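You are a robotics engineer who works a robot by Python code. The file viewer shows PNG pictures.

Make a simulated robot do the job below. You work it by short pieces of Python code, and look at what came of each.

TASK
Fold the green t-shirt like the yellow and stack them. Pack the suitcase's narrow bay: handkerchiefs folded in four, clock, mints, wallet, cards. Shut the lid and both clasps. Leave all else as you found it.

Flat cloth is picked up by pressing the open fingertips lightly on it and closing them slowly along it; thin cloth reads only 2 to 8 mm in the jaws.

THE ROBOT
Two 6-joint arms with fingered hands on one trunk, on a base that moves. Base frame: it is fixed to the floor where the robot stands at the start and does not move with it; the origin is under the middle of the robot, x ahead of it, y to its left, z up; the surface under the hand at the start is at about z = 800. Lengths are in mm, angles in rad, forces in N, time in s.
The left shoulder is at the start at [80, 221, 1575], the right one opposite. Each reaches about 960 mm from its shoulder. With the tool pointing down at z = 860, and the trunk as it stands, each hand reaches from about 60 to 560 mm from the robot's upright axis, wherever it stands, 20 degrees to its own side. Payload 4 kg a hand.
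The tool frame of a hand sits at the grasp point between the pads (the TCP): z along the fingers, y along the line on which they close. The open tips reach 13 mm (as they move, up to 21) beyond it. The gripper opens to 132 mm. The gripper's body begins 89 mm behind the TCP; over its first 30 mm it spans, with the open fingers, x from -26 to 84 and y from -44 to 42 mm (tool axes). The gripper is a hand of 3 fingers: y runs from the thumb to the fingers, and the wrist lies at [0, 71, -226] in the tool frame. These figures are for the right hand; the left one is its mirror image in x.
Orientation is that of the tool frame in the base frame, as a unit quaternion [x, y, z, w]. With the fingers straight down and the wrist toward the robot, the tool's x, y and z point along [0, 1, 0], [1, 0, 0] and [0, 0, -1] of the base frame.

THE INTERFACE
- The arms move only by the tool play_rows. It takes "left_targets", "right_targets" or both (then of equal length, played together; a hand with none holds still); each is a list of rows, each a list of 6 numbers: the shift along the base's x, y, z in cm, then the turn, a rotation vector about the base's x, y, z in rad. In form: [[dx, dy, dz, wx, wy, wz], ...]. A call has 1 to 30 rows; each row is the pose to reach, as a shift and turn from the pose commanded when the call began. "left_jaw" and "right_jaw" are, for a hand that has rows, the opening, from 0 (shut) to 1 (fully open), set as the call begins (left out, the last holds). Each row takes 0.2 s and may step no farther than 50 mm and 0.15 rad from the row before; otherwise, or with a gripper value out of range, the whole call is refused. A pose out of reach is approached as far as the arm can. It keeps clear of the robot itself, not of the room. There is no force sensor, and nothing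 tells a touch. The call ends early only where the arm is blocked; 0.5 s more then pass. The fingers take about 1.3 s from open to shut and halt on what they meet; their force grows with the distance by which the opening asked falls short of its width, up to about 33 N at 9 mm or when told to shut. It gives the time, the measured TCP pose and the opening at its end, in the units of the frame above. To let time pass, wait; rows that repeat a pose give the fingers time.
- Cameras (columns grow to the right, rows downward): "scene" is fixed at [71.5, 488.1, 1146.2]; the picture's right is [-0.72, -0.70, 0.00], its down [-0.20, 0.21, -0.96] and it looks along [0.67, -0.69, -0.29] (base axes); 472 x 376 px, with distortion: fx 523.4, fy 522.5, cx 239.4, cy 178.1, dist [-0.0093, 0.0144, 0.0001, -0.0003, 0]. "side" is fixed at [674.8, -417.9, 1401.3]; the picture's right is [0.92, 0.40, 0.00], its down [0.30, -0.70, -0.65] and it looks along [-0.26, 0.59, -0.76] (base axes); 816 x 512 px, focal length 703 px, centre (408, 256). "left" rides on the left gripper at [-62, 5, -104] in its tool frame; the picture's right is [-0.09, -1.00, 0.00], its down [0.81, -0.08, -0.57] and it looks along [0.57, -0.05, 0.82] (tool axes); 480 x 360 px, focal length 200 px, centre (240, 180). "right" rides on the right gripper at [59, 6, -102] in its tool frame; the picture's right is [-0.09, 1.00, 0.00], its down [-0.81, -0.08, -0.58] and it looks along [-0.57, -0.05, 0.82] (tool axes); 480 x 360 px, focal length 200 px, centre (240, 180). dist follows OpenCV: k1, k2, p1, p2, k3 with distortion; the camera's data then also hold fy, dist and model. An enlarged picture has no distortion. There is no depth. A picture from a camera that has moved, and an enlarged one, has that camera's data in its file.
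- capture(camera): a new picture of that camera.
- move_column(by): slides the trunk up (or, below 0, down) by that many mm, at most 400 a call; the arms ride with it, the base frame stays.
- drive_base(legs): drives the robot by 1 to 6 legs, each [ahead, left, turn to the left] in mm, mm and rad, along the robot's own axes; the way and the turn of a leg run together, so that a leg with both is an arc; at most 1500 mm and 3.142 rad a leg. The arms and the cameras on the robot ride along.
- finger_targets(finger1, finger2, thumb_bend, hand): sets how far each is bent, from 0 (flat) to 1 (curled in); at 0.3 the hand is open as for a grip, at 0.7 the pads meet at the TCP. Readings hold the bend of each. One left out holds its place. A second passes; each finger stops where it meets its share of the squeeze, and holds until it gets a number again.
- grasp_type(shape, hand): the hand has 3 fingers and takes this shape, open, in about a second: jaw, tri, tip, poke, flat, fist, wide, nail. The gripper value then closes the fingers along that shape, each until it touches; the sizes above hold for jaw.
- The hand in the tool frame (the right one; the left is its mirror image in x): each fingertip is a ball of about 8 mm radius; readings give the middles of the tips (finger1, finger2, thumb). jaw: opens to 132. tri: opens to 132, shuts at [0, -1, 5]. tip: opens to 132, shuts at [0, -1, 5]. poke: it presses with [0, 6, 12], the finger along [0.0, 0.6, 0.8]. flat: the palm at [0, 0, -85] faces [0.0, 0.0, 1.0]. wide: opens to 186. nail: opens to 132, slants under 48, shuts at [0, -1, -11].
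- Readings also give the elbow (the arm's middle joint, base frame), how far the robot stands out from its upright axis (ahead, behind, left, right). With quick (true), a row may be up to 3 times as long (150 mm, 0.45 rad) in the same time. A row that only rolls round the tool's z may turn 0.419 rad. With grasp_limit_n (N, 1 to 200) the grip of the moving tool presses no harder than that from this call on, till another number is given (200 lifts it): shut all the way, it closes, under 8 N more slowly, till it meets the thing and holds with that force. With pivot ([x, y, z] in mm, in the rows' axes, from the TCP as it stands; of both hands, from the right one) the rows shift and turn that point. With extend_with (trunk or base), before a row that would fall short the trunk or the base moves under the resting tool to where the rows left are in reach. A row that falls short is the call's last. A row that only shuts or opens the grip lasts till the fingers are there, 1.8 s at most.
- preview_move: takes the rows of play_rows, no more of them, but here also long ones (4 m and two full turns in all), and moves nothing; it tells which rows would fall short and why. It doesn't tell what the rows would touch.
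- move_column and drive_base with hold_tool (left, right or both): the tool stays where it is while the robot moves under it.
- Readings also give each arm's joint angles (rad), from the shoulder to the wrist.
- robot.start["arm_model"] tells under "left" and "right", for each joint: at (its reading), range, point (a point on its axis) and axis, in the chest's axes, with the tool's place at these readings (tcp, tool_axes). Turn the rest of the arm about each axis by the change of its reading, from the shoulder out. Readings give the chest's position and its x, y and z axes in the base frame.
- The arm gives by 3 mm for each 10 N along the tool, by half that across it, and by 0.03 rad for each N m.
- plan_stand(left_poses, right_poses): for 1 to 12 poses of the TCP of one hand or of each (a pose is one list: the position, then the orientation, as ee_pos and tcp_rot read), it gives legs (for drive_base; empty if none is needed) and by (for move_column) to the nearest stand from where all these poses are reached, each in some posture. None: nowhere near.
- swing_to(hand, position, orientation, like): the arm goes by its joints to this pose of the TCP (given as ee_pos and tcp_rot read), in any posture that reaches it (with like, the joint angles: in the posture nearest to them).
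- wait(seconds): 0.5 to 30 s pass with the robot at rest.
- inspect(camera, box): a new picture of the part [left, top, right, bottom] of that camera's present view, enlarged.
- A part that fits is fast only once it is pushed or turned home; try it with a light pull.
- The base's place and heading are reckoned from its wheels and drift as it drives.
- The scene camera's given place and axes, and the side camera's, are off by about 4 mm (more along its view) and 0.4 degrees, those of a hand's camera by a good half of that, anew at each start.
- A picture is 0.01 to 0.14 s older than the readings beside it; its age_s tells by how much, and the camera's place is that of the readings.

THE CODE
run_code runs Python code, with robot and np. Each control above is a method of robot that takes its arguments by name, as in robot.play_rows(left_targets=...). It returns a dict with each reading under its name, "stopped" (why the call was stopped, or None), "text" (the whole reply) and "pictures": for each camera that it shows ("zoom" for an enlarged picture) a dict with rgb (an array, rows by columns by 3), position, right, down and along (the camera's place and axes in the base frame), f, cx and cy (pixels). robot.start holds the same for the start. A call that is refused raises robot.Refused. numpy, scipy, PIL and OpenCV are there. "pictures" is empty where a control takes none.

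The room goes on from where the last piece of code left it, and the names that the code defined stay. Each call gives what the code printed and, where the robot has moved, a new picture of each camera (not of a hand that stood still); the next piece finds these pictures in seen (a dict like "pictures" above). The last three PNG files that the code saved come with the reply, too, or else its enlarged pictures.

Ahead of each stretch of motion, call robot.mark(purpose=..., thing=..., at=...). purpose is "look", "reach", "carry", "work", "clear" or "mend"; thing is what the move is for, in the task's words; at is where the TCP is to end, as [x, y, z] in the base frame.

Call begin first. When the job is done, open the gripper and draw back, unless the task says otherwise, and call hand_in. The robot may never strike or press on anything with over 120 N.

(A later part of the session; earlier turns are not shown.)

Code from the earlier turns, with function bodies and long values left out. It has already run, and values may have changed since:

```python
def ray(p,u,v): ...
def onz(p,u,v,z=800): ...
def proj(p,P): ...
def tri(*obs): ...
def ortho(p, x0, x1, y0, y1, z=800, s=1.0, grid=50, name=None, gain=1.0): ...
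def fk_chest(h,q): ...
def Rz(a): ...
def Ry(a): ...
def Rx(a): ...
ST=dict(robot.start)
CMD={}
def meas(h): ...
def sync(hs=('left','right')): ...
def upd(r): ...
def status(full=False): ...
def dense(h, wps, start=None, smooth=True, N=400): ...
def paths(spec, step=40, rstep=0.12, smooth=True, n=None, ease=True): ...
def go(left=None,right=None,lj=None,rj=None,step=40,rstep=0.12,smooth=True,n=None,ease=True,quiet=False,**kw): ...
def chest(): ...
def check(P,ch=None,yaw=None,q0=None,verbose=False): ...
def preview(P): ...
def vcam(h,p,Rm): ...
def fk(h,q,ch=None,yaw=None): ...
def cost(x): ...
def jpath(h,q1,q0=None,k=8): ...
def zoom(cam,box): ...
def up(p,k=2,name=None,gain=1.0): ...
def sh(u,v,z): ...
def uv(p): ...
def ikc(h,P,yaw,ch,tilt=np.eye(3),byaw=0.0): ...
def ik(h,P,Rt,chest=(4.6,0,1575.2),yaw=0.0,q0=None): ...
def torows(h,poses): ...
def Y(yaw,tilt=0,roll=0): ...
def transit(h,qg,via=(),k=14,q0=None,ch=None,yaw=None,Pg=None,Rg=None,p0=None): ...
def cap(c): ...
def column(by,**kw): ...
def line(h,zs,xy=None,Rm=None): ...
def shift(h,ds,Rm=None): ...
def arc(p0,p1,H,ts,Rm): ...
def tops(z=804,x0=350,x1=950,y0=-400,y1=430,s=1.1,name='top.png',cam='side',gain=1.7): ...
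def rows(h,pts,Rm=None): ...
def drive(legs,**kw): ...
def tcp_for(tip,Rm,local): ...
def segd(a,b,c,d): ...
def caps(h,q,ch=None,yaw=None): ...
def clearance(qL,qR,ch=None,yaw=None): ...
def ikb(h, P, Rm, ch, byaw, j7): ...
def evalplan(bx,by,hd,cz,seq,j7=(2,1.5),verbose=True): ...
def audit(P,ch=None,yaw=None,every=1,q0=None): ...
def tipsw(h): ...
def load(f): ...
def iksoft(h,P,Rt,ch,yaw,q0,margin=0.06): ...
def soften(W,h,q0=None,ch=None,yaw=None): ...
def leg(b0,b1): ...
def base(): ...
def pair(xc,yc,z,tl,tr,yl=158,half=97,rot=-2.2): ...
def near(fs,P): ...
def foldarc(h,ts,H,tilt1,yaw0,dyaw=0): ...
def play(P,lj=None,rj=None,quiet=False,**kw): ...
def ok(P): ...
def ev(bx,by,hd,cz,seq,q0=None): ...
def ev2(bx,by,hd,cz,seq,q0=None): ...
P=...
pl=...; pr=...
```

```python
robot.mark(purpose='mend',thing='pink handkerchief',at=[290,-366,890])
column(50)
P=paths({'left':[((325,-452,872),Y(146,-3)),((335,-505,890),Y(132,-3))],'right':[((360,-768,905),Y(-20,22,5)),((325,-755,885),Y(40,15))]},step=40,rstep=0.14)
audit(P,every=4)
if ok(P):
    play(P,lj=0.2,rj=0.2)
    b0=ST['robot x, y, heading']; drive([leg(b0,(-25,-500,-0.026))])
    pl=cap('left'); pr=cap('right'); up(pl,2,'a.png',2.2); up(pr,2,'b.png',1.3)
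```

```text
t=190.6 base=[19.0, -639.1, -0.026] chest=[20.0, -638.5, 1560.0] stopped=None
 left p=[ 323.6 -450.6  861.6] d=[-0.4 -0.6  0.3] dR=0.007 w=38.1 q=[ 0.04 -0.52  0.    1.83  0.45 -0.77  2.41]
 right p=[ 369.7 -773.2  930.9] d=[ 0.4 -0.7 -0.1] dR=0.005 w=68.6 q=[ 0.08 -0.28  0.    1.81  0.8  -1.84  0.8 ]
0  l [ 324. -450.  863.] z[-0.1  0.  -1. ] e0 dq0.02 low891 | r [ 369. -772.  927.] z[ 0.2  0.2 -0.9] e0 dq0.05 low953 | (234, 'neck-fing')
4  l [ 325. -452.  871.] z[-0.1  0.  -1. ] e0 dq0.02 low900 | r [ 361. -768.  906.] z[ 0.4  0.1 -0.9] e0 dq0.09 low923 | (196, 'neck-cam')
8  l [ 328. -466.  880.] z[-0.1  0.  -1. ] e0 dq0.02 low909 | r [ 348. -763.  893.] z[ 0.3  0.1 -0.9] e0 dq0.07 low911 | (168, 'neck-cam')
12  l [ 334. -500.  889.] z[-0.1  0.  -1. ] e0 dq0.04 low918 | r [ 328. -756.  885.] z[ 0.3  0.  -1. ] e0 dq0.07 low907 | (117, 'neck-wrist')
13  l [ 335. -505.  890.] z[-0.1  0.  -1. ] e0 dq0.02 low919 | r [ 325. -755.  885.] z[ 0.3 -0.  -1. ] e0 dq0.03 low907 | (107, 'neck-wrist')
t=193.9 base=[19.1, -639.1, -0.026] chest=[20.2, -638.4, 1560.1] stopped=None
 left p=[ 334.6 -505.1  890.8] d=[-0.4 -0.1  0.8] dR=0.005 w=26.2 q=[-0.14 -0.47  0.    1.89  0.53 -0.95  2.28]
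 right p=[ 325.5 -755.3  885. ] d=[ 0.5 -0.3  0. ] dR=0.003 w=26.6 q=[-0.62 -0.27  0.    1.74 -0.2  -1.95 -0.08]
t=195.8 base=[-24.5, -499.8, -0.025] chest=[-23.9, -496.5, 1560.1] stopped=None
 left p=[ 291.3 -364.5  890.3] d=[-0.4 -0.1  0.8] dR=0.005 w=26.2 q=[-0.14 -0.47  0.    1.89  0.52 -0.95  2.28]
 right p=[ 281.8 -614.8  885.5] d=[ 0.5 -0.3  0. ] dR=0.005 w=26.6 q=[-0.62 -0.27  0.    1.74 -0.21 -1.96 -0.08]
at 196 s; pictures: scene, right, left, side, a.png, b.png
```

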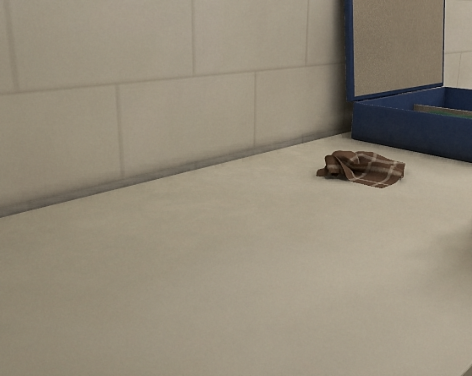

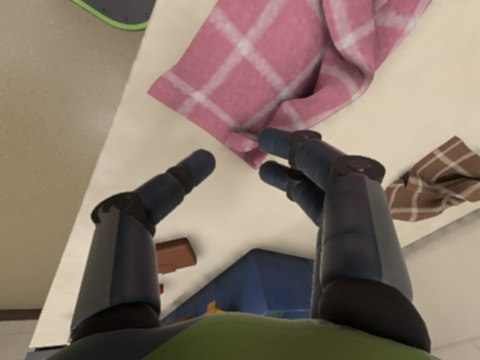

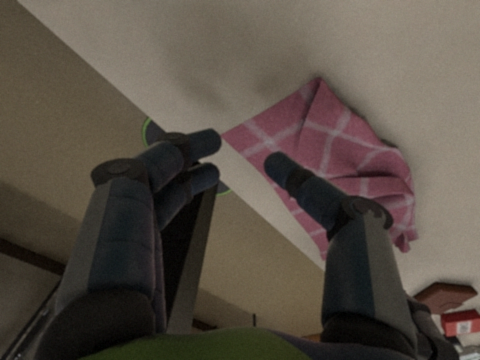

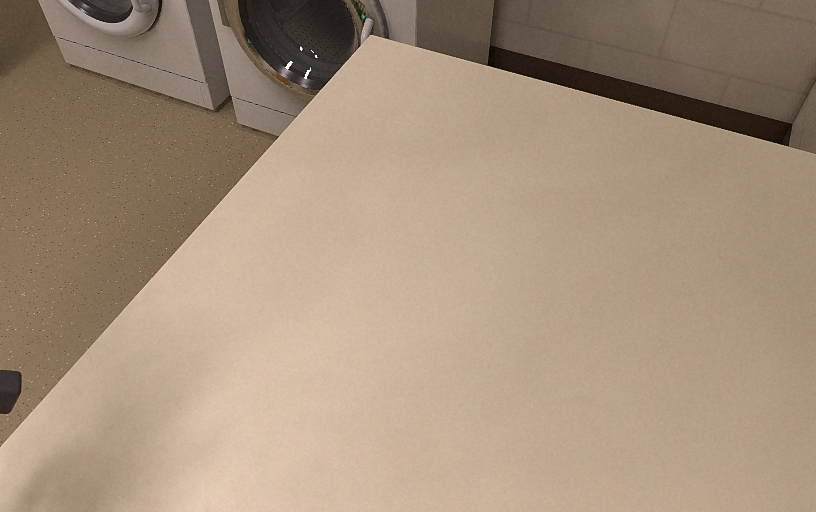

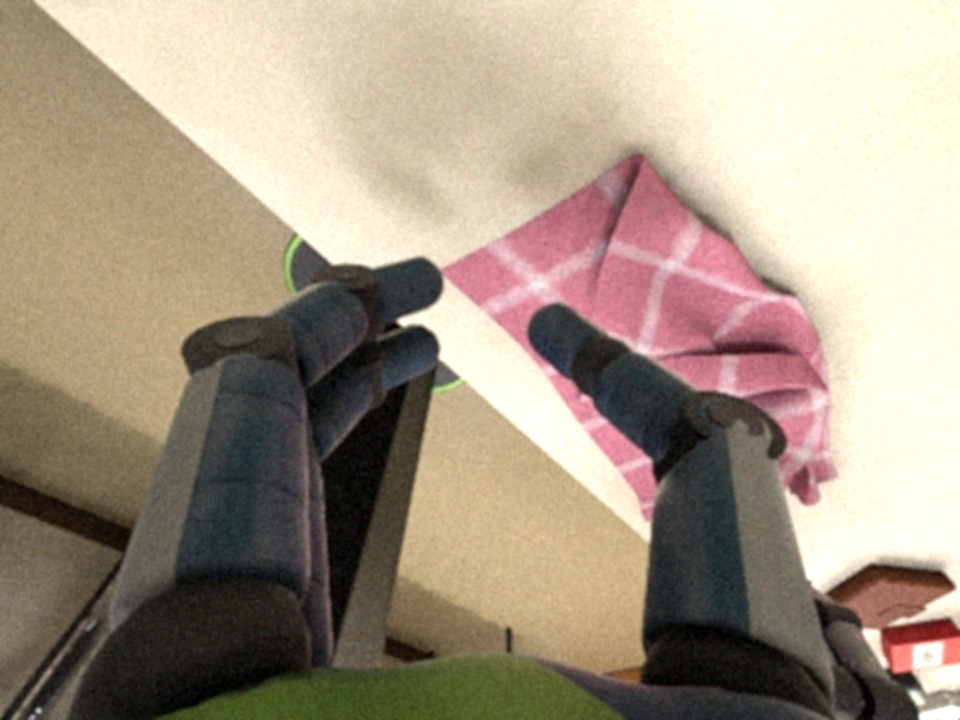

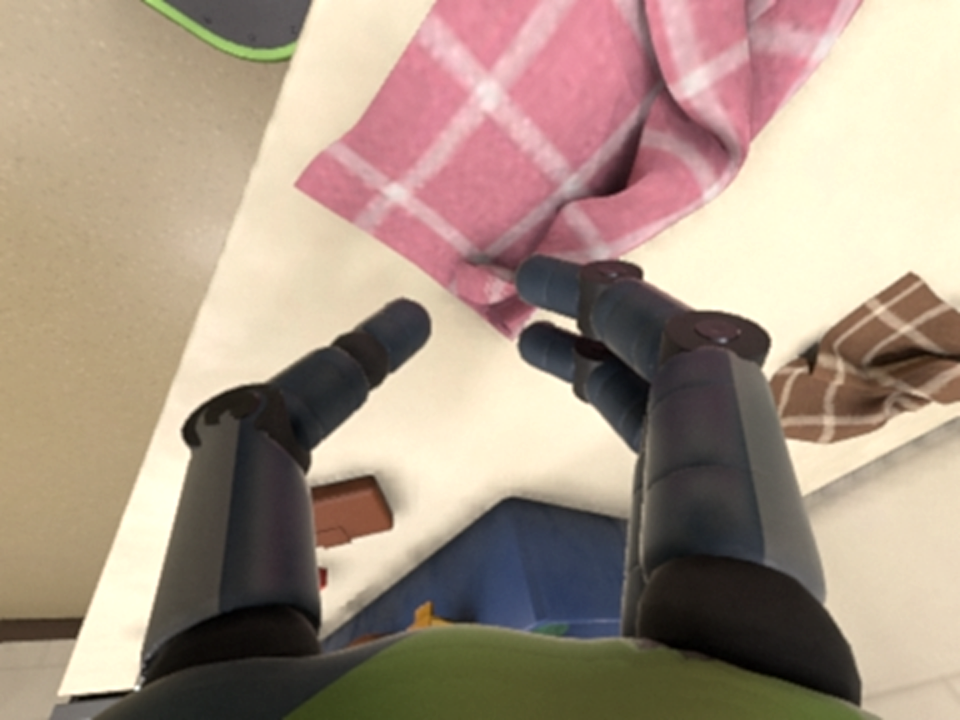

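```python
print('L corner',onz(pl,221.5,135.5,802),'edge pts',onz(pl,260,170,802),onz(pl,270,107,802))
print('R corner',onz(pr,147.5,93,802),'edge pts',onz(pr,180,60,802),onz(pr,200,128,802))
print('table edge',onz(pr,130,70,800),onz(pl,150,119,800))
ortho(pr,180,480,-720,-420,z=802,s=2.5,name='a.png',gain=1.3)
ortho(pl,180,480,-620,-300,z=802,s=2.5,name='b.png',gain=2.2)
```

```text
L corner [ 260.3  -363.66  802.  ] edge pts [ 262.89 -422.36  802.  ] [ 314.26 -373.83  802.  ]
R corner [ 227.31 -634.48  802.  ] edge pts [ 238.92 -599.19  802.  ] [ 278.15 -641.87  802.  ]
table edge [ 211.4  -625.35  800.  ] [ 219.01 -304.67  800.  ]
at 196 s; pictures: a.png, b.png
```

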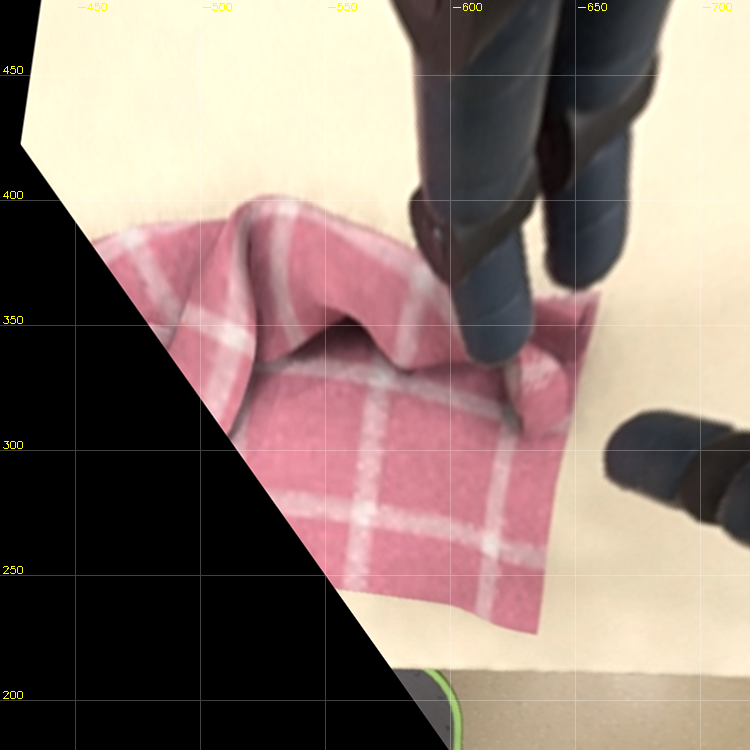

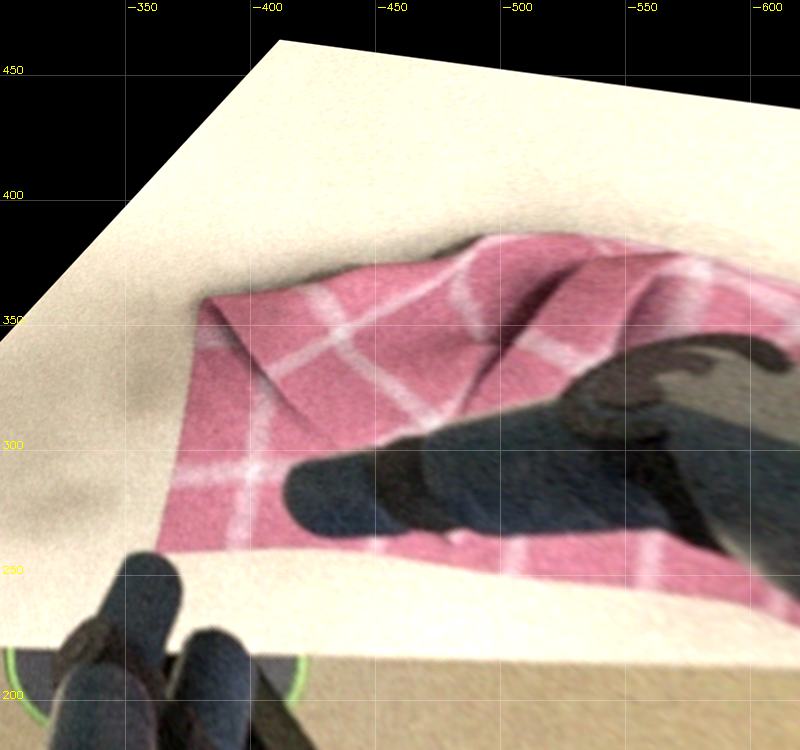

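```python
def u2(a): return np.array([np.cos(np.radians(a)),np.sin(np.radians(a))])
RL=Y(130,0); RR=Y(36,0)
pL=np.array([260.3,-363.7])-27*u2(130); pR=np.array([227.3,-634.5])+25*u2(36)
P=paths({'left':[((*pL,845),RL),((*pL,826),RL)],'right':[((*(pR+[6,0]),845),Y(36,6)),((*pR,826),RR)]},step=28)
for h,p,Rm in (('left',pL,RL),('right',pR,RR)): P[h]+=[(np.array([*p,z]),Rm) for z in (818,813.5,811.5)]
audit(P,every=3)
if ok(P):
    robot.mark(purpose='reach',thing='pink handkerchief',at=[*map(float,pL),812])
    play(P); print(tipsw('left'),tipsw('right'))
    pl=cap('left'); pr=cap('right'); up(pl,2,'a.png',2.2); up(pr,2,'b.png',1.3)
```

```text
0  l [ 286. -372.  878.] z[-0.  0. -1.] e0 dq0.06 low907 | r [ 273. -617.  875.] z[ 0.2 -0.  -1. ] e0 dq0.04 low899 | (103, 'neck-wrist')
3  l [ 278. -384.  826.] z[ 0.  0. -1.] e0 dq0.04 low856 | r [ 248. -620.  826.] z[-0. -0. -1.] e0 dq0.07 low856 | (95, 'neck-wrist')
6  l [ 278. -384.  812.] z[ 0.  0. -1.] e0 dq0.01 low842 | r [ 248. -620.  812.] z[ 0.  0. -1.] e0 dq0.01 low842 | (96, 'neck-wrist')
t=197.6 base=[-24.5, -500.0, -0.025] chest=[-24.4, -499.3, 1560.4] stopped=None
 left p=[ 278.  -386.7  814.6] d=[ 0.3 -2.3  3.1] dR=0.008 w=26.9 q=[-0.26 -0.44  0.    1.62  0.62 -0.66  2.17]
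 right p=[ 248.3 -621.7  814.9] d=[ 0.8 -1.9  3.4] dR=0.003 w=27.3 q=[-0.53 -0.15  0.    1.4  -0.08 -1.94 -0.12]
[[ 273.77 -362.82  809.07]
 [ 255.08 -378.5   809.67]
 [ 292.36 -403.66  810.94]] [[ 258.6  -599.94  809.9 ]
 [ 272.16 -619.01  810.14]
 [ 229.91 -634.15  811.38]]
at 198 s; pictures: scene, right, left, side, a.png, b.png
```

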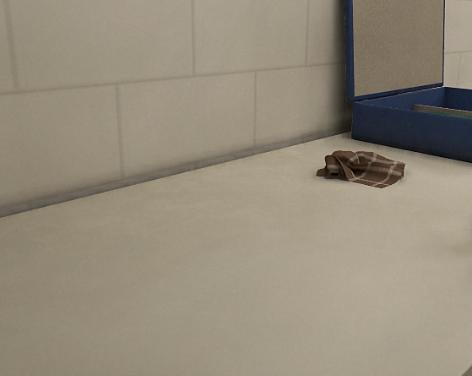

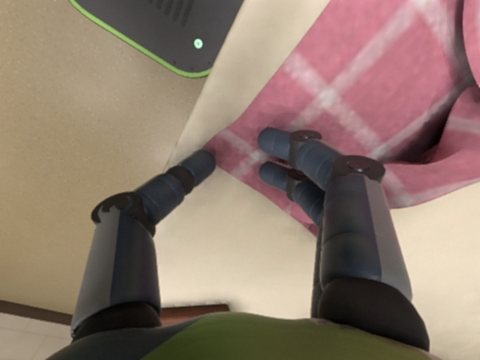

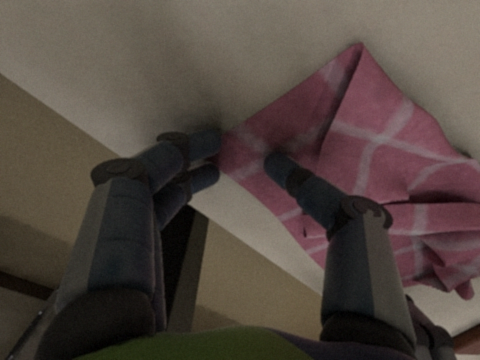

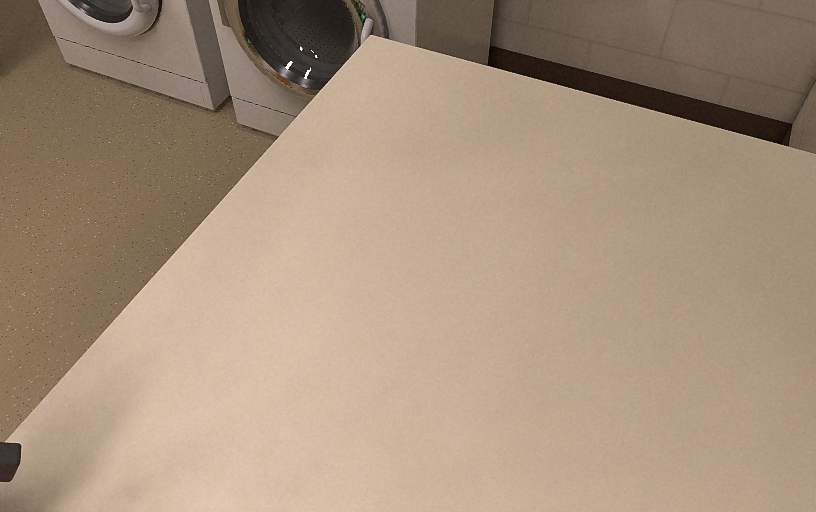

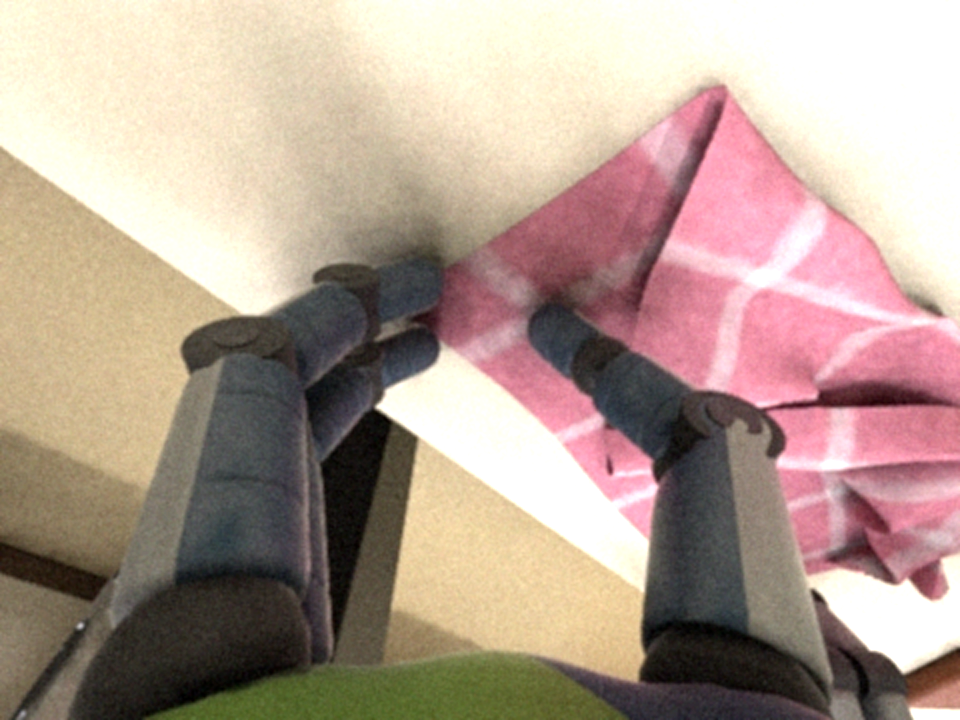

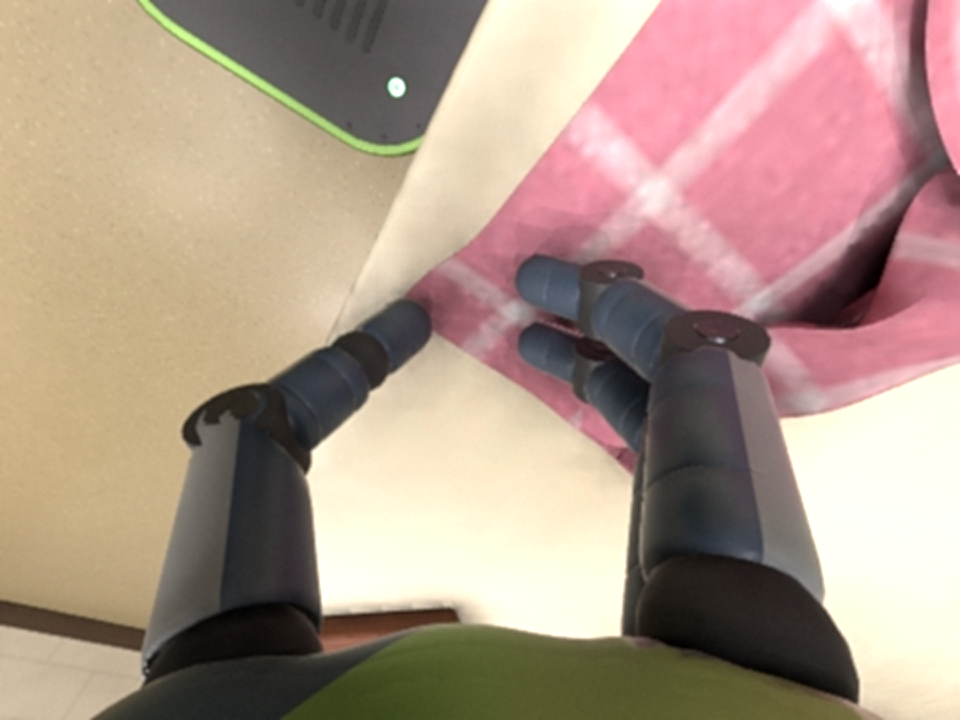

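```python
robot.mark(purpose='work',thing='pink handkerchief',at=[281,-388,812])
P={'left':shift('left',[(*(-u2(130)*d),0) for d in (2,4,5,5)]),'right':shift('right',[(*(u2(36)*d),0) for d in (1,2,3,3)])}
play(P,lj=0,rj=0,grasp_limit_n=7); status(True)
zl=zoom('left',[170,90,330,210]); zr=zoom('right',[150,90,310,210]); up(zl,2,'a.png',2.2); up(zr,2,'b.png',1.3)
```

```text
t=199.0 base=[-24.4, -500.0, -0.025] chest=[-23.9, -499.1, 1560.2] stopped=None
 left p=[ 282.  -391.2  814.8] d=[ 1.1 -3.   3.3] dR=0.013 w=1.0 q=[-0.28 -0.43  0.    1.61  0.61 -0.65  2.19]
 right p=[ 252.2 -618.3  815.2] d=[ 2.2 -0.3  3.7] dR=0.005 w=0.0 q=[-0.54 -0.15  0.    1.4  -0.08 -1.94 -0.12]
t=199.0 base=[-24.4, -500.0, -0.025] chest=[-23.9, -499.1, 1560.2] stopped=None
 left p=[ 282.  -391.2  814.8] d=[ 1.1 -3.   3.3] dR=0.013 w=1.0 q=[-0.28 -0.43  0.    1.61  0.61 -0.65  2.19]
   tips=[[-11.9, 6.9, 6.4], [11.3, 6.0, 5.7], [0.4, -12.5, 4.5]] bend=[0.7, 0.71, 0.68]
 right p=[ 252.2 -618.3  815.2] d=[ 2.2 -0.3  3.7] dR=0.005 w=0.0 q=[-0.54 -0.15  0.    1.4  -0.08 -1.94 -0.12]
   tips=[[12.2, 9.4, 4.9], [-11.9, 9.1, 5.1], [0.9, -7.2, 4.7]] bend=[0.68, 0.69, 0.7]
at 200 s; pictures: scene, right, left, side, a.png, b.png
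```

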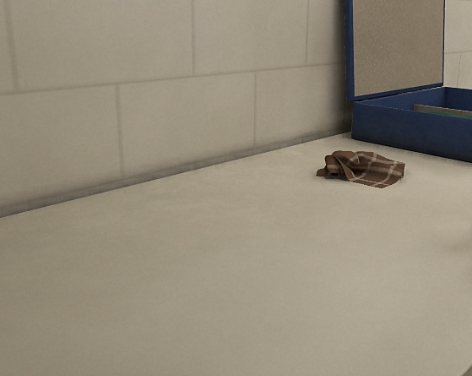

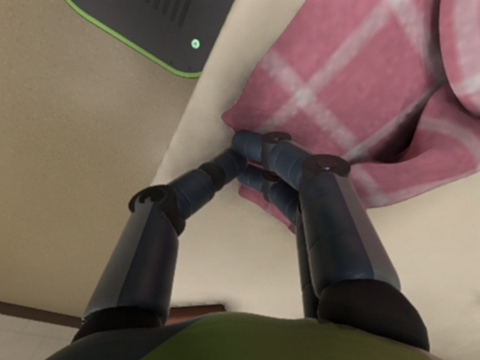

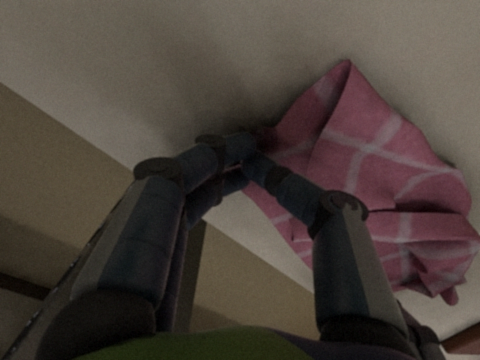

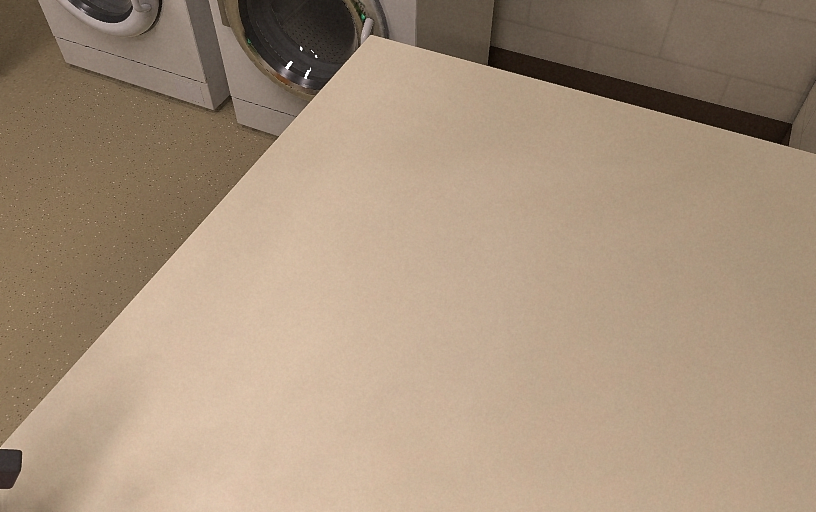

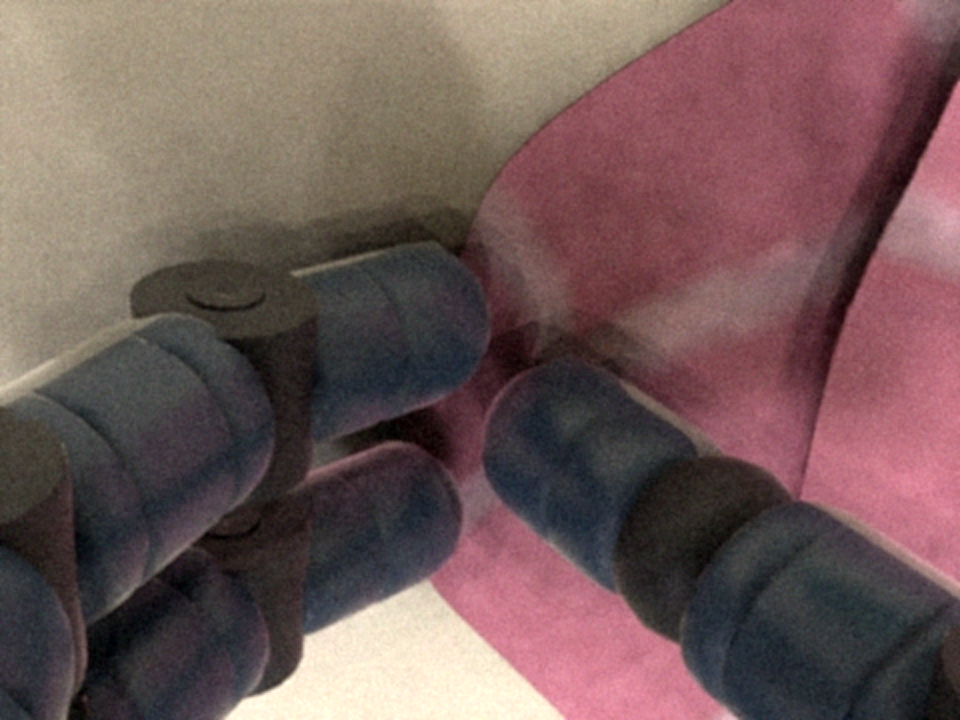

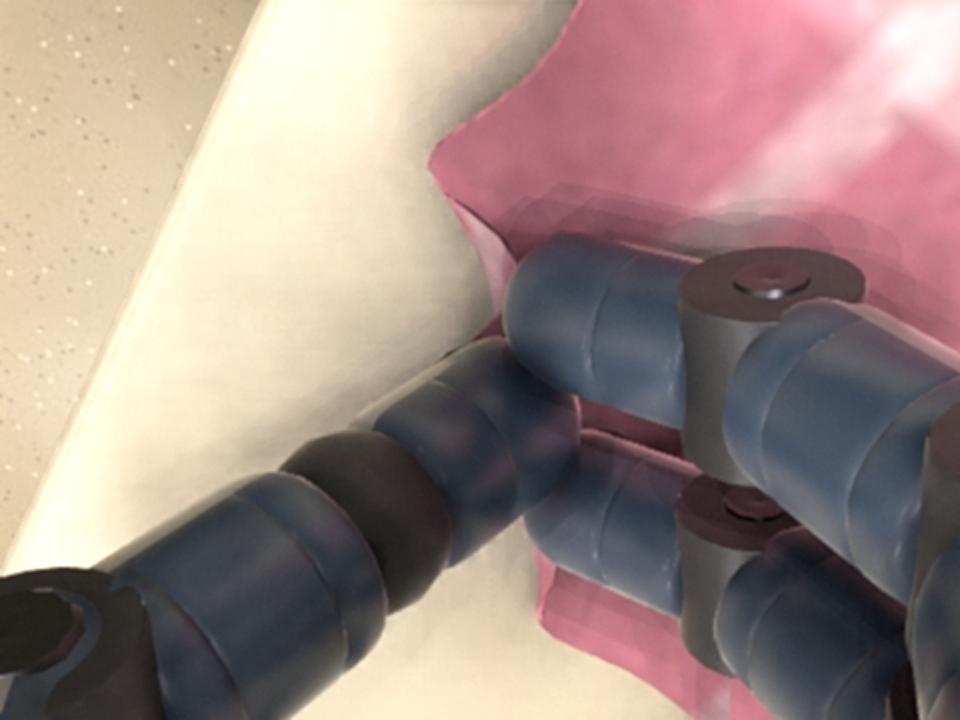

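```python
robot.mark(purpose='work',thing='pink handkerchief',at=[290,-388,845])
P={'left':shift('left',[(0,0,4),(1,0,12),(4,0,22),(8,0,33)]),'right':[(CMD['right'][0]+d,Y(36,t)) for d,t in (((0,0,4),0),((1,0,12),1),((4,0,22),3),((8,0,33),6))]}
play(P); status(True)
zl=zoom('left',[150,70,350,220]); zr=zoom('right',[140,70,340,220]); up(zl,2,'a.png',2.2); up(zr,2,'b.png',1.3)
```

```text
t=201.7 base=[-24.5, -500.0, -0.025] chest=[-23.0, -499.5, 1560.1] stopped=None
 left p=[ 288.9 -389.8  845.4] d=[ 0.  -1.6  0.9] dR=0.008 w=0.0 q=[-0.26 -0.45  0.    1.73  0.55 -0.74  2.26]
 right p=[ 259.2 -619.9  843.9] d=[ 1.2 -1.9 -0.6] dR=0.002 w=0.0 q=[-0.56 -0.22  0.    1.57 -0.11 -1.96 -0.08]
t=201.7 base=[-24.5, -500.0, -0.025] chest=[-23.0, -499.5, 1560.1] stopped=None
 left p=[ 288.9 -389.8  845.4] d=[ 0.  -1.6  0.9] dR=0.008 w=0.0 q=[-0.26 -0.45  0.    1.73  0.55 -0.74  2.26]
   tips=[[-11.8, 1.1, 3.7], [12.2, 1.0, 4.0], [-0.1, -8.3, 3.3]] bend=[0.73, 0.73, 0.73]
 right p=[ 259.2 -619.9  843.9] d=[ 1.2 -1.9 -0.6] dR=0.002 w=0.0 q=[-0.56 -0.22  0.    1.57 -0.11 -1.96 -0.08]
   tips=[[12.4, 5.1, 4.9], [-11.7, 4.8, 4.9], [0.5, -1.6, 4.2]] bend=[0.71, 0.71, 0.7]
at 202 s; pictures: scene, right, left, side, a.png, b.png
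```

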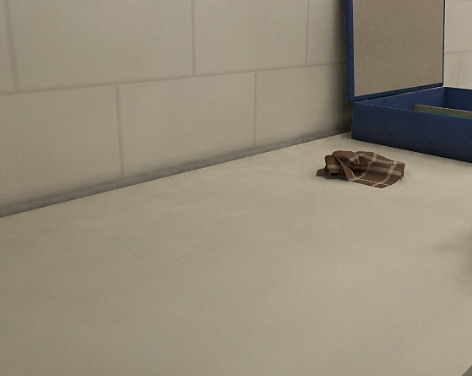

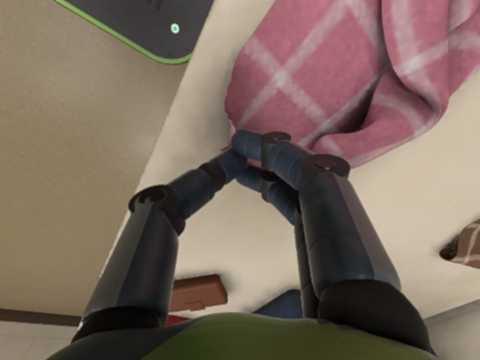

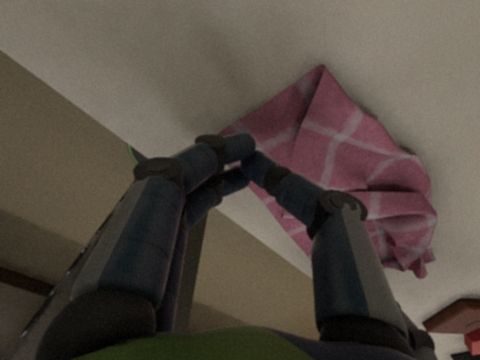

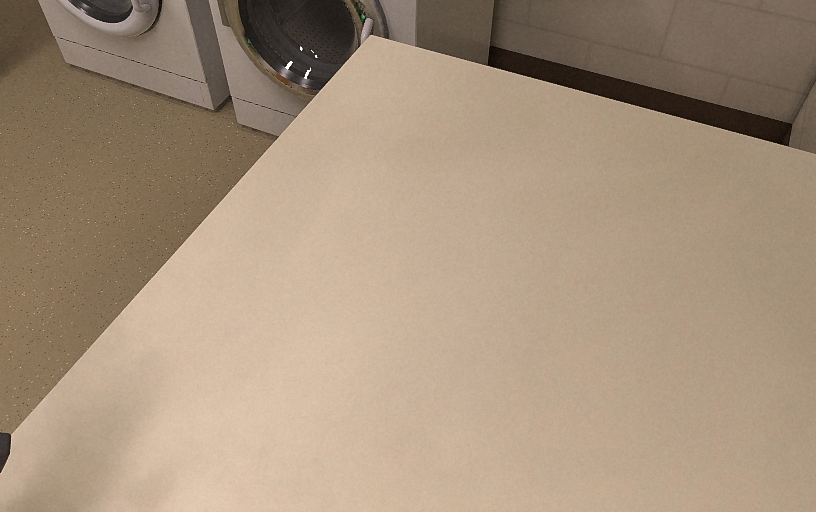

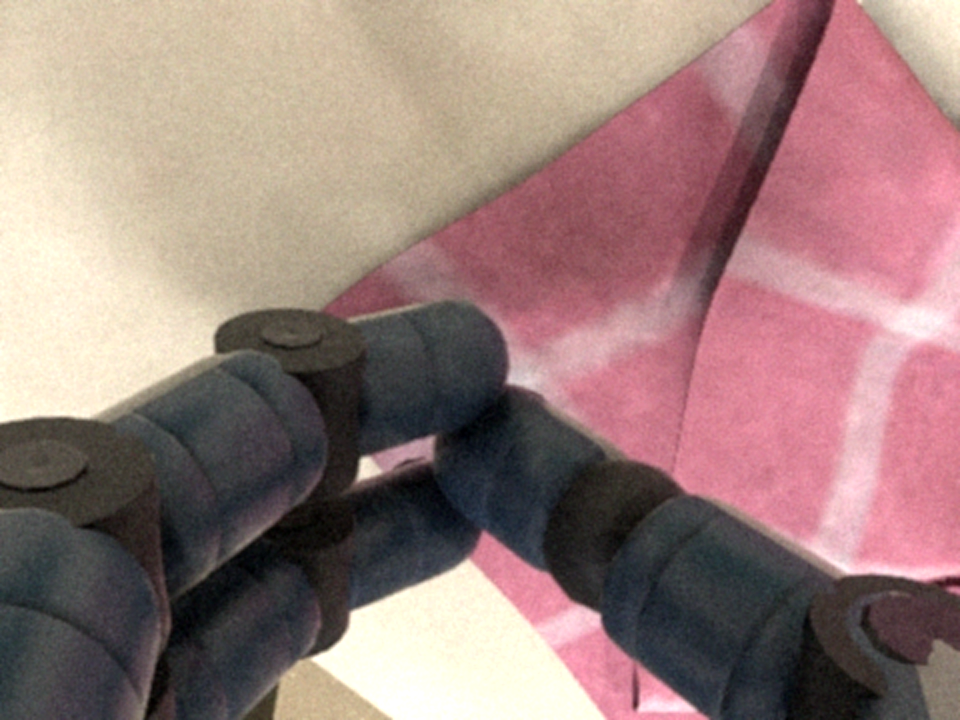

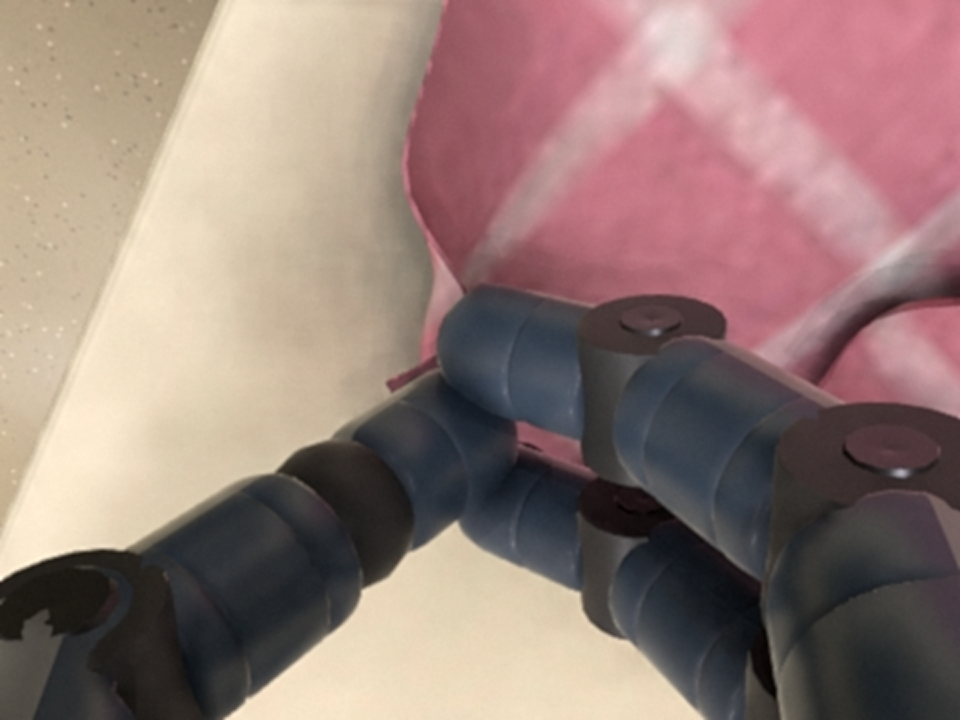

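```python
pl=cap('left'); pr=cap('right')
ortho(pr,190,400,-690,-480,z=803,s=4,name='a.png',gain=1.3,grid=25)
ortho(pl,190,400,-520,-310,z=802,s=4,name='b.png',gain=2.2,grid=25)
zl2=zoom('left',[270,190,400,287]); up(zl2,2,'c.png',2.2)
```

```text
at 202 s; pictures: a.png, b.png, c.png
```

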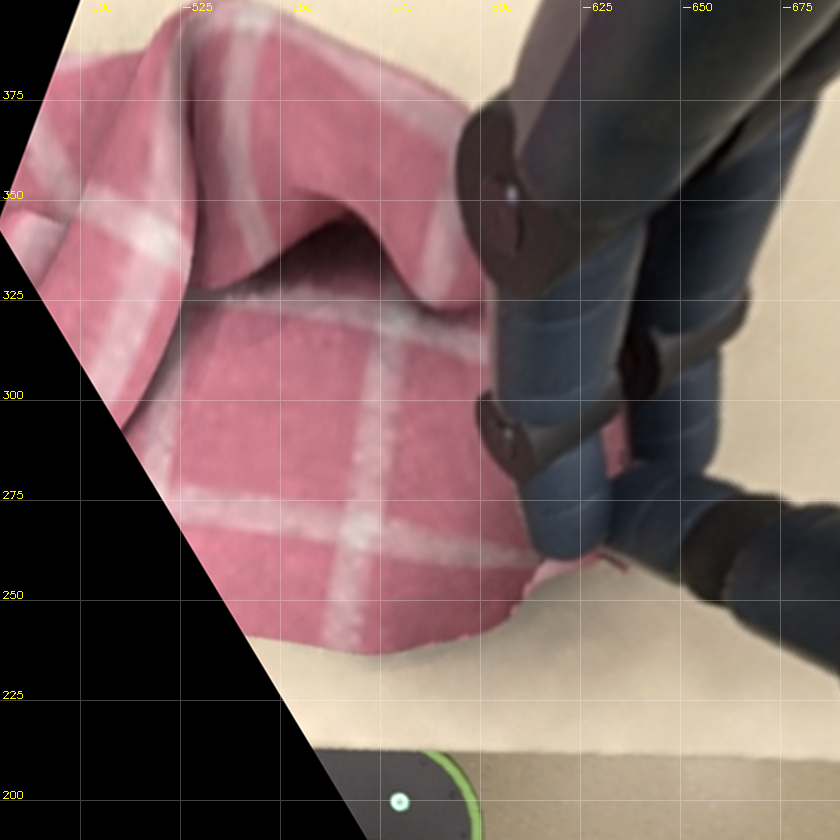

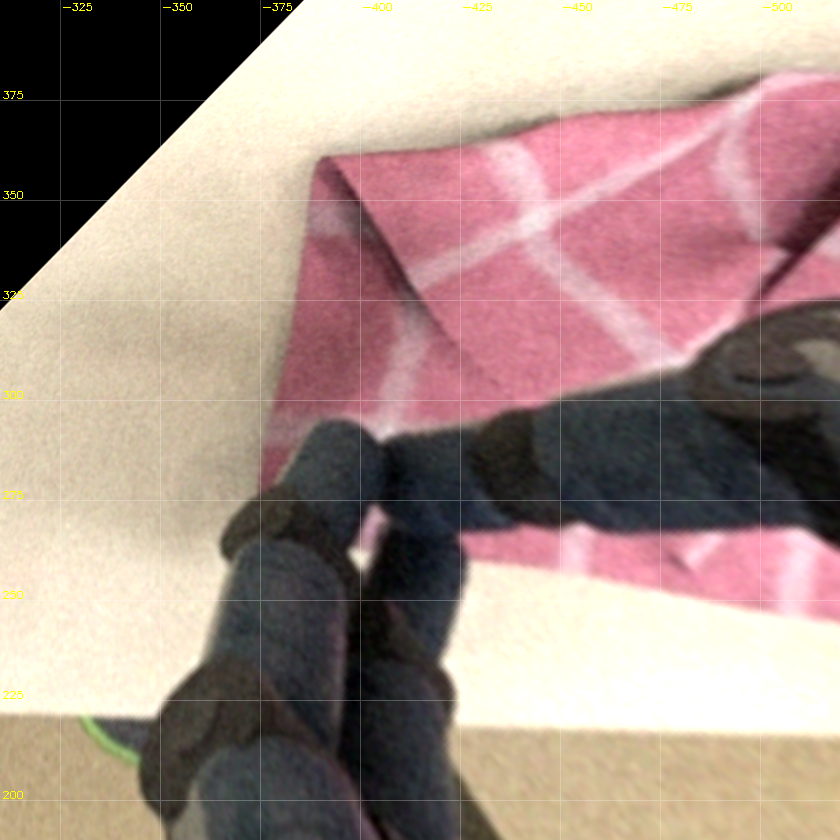

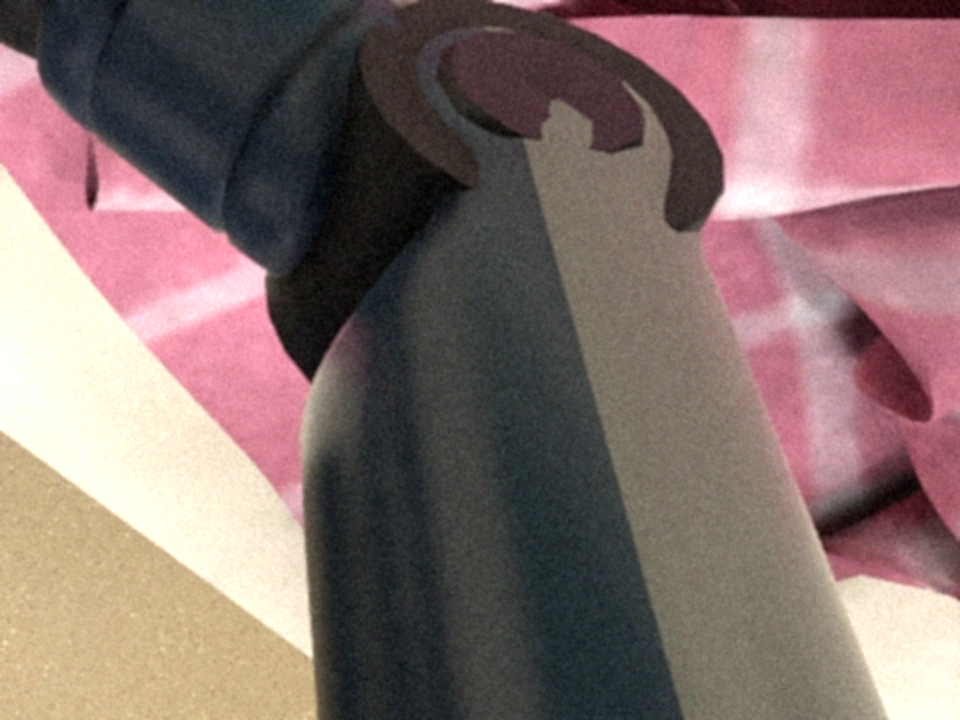

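```python
print(np.round(Rx(10),3))
def lev(Rm,a=2.0): return Rm@Rx(-a)
RL=lev(Y(114,0),2.2); fm=np.array([277.5,-386.0]); pL=fm-23.5*u2(114)
P={'left':[(np.array([*(0.6*CMD['left'][0][:2]+0.4*pL),842]),Y(123,0)),(np.array([*pL,834]),Y(116,0)),(np.array([*pL,824]),RL)]+[(np.array([*pL,z]),RL) for z in (817,813.5,812)]}
robot.mark(purpose='mend',thing='pink handkerchief',at=[*map(float,pL),812])
play(P,lj=0.24); status(True); print(tipsw('left'))
zl=zoom('left',[150,70,350,220]); up(zl,2,'a.png',2.2)
```

```text
[[ 1.    0.    0.  ]
 [ 0.    0.98 -0.17]
 [ 0.    0.17  0.98]]
t=203.3 base=[-24.5, -500.0, -0.025] chest=[-23.6, -499.8, 1560.2] stopped=None
 left p=[ 287.8 -409.5  815.3] d=[ 0.7 -2.   3.3] dR=0.007 w=31.1 q=[-0.31 -0.36  0.    1.58  0.65 -0.84  1.98]
 right p=[ 258.8 -620.1  843.8] d=[ 0.8 -2.1 -0.7] dR=0.002 w=0.0 q=[-0.56 -0.22  0.    1.57 -0.11 -1.96 -0.08]
t=203.3 base=[-24.5, -500.0, -0.025] chest=[-23.6, -499.8, 1560.2] stopped=None
 left p=[ 287.8 -409.5  815.3] d=[ 0.7 -2.   3.3] dR=0.007 w=31.1 q=[-0.31 -0.36  0.    1.58  0.65 -0.84  1.98]
   tips=[[-12.2, 24.4, 4.6], [11.9, 23.7, 4.5], [-0.2, -23.2, 4.2]] bend=[0.6, 0.6, 0.6]
 right p=[ 258.8 -620.1  843.8] d=[ 0.8 -2.1 -0.7] dR=0.002 w=0.0 q=[-0.56 -0.22  0.    1.57 -0.11 -1.96 -0.08]
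   tips=[[12.4, 5.1, 4.9], [-11.7, 4.8, 4.9], [0.5, -1.6, 4.2]] bend=[0.71, 0.71, 0.7]
[[ 288.86 -382.12  811.51]
 [ 267.17 -392.65  811.56]
 [ 297.45 -430.44  810.35]]
at 203 s; pictures: scene, left, side, a.png
```

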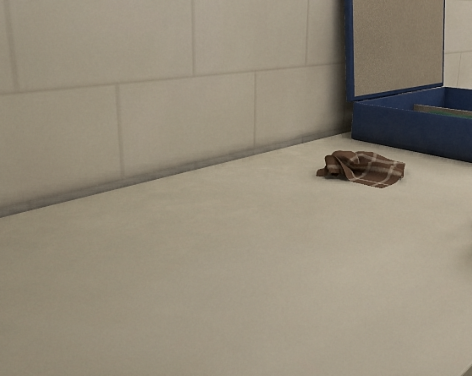

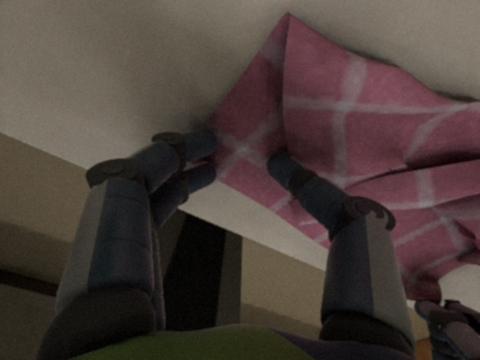

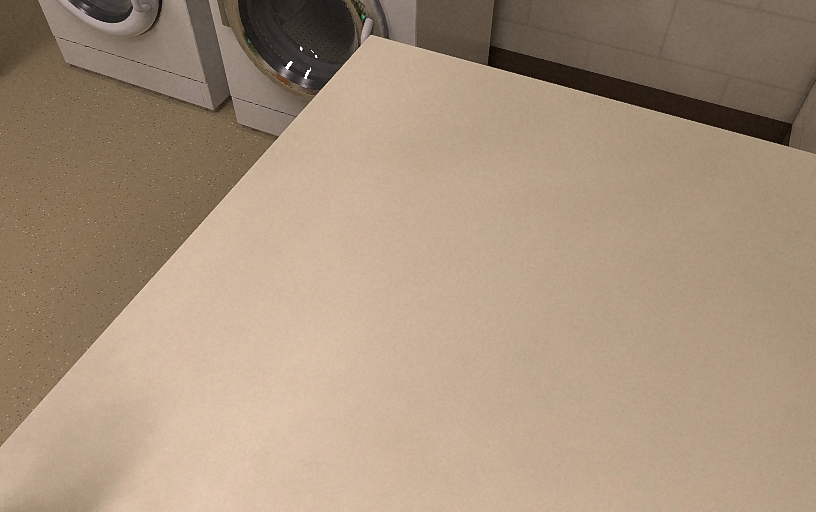

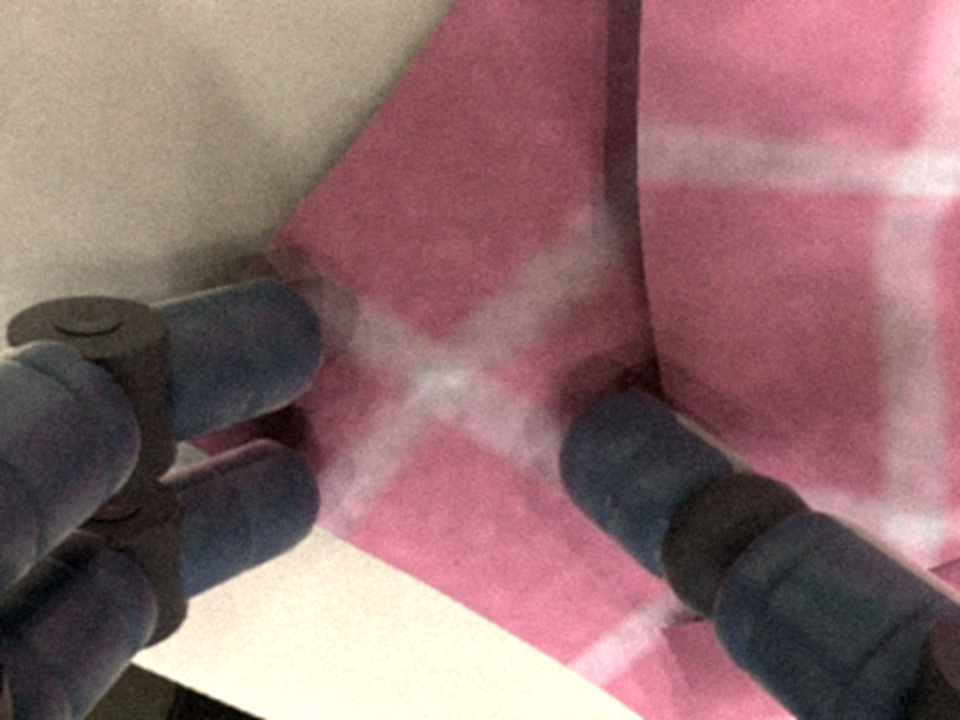

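```python
R2_=lev(Y(114,0),1.0)
P={'left':[(CMD['left'][0]+[*(-u2(114)*d),0],R2_) for d in (2,4,6,7,7,7)]}
play(P,lj=0,grasp_limit_n=7.5); status(True); print(tipsw('left'))
zl=zoom('left',[150,70,350,220]); up(zl,2,'a.png',2.2)
```

```text
t=205.1 base=[-24.5, -500.0, -0.025] chest=[-23.6, -499.7, 1560.2] stopped=None
 left p=[ 291.1 -415.7  815.9] d=[ 1.2 -1.8  3.9] dR=0.011 w=0.0 q=[-0.33 -0.36  0.    1.58  0.66 -0.82  1.98]
 right p=[ 258.9 -620.   843.8] d=[ 0.9 -2.  -0.7] dR=0.002 w=0.0 q=[-0.56 -0.22  0.    1.57 -0.11 -1.96 -0.08]
t=205.1 base=[-24.5, -500.0, -0.025] chest=[-23.6, -499.7, 1560.2] stopped=None
 left p=[ 291.1 -415.7  815.9] d=[ 1.2 -1.8  3.9] dR=0.011 w=0.0 q=[-0.33 -0.36  0.    1.58  0.66 -0.82  1.98]
   tips=[[-11.7, 4.3, 7.1], [12.2, 3.2, 6.1], [0.1, -8.4, 5.4]] bend=[0.71, 0.72, 0.7]
 right p=[ 258.9 -620.   843.8] d=[ 0.9 -2.  -0.7] dR=0.002 w=0.0 q=[-0.56 -0.22  0.    1.57 -0.11 -1.96 -0.08]
   tips=[[12.4, 5.1, 4.9], [-11.7, 4.8, 4.9], [0.5, -1.6, 4.2]] bend=[0.71, 0.71, 0.7]
[[ 300.02 -406.87  808.96]
 [ 278.68 -417.7   809.73]
 [ 294.47 -423.32  810.4 ]]
at 205 s; pictures: scene, left, side, a.png
```

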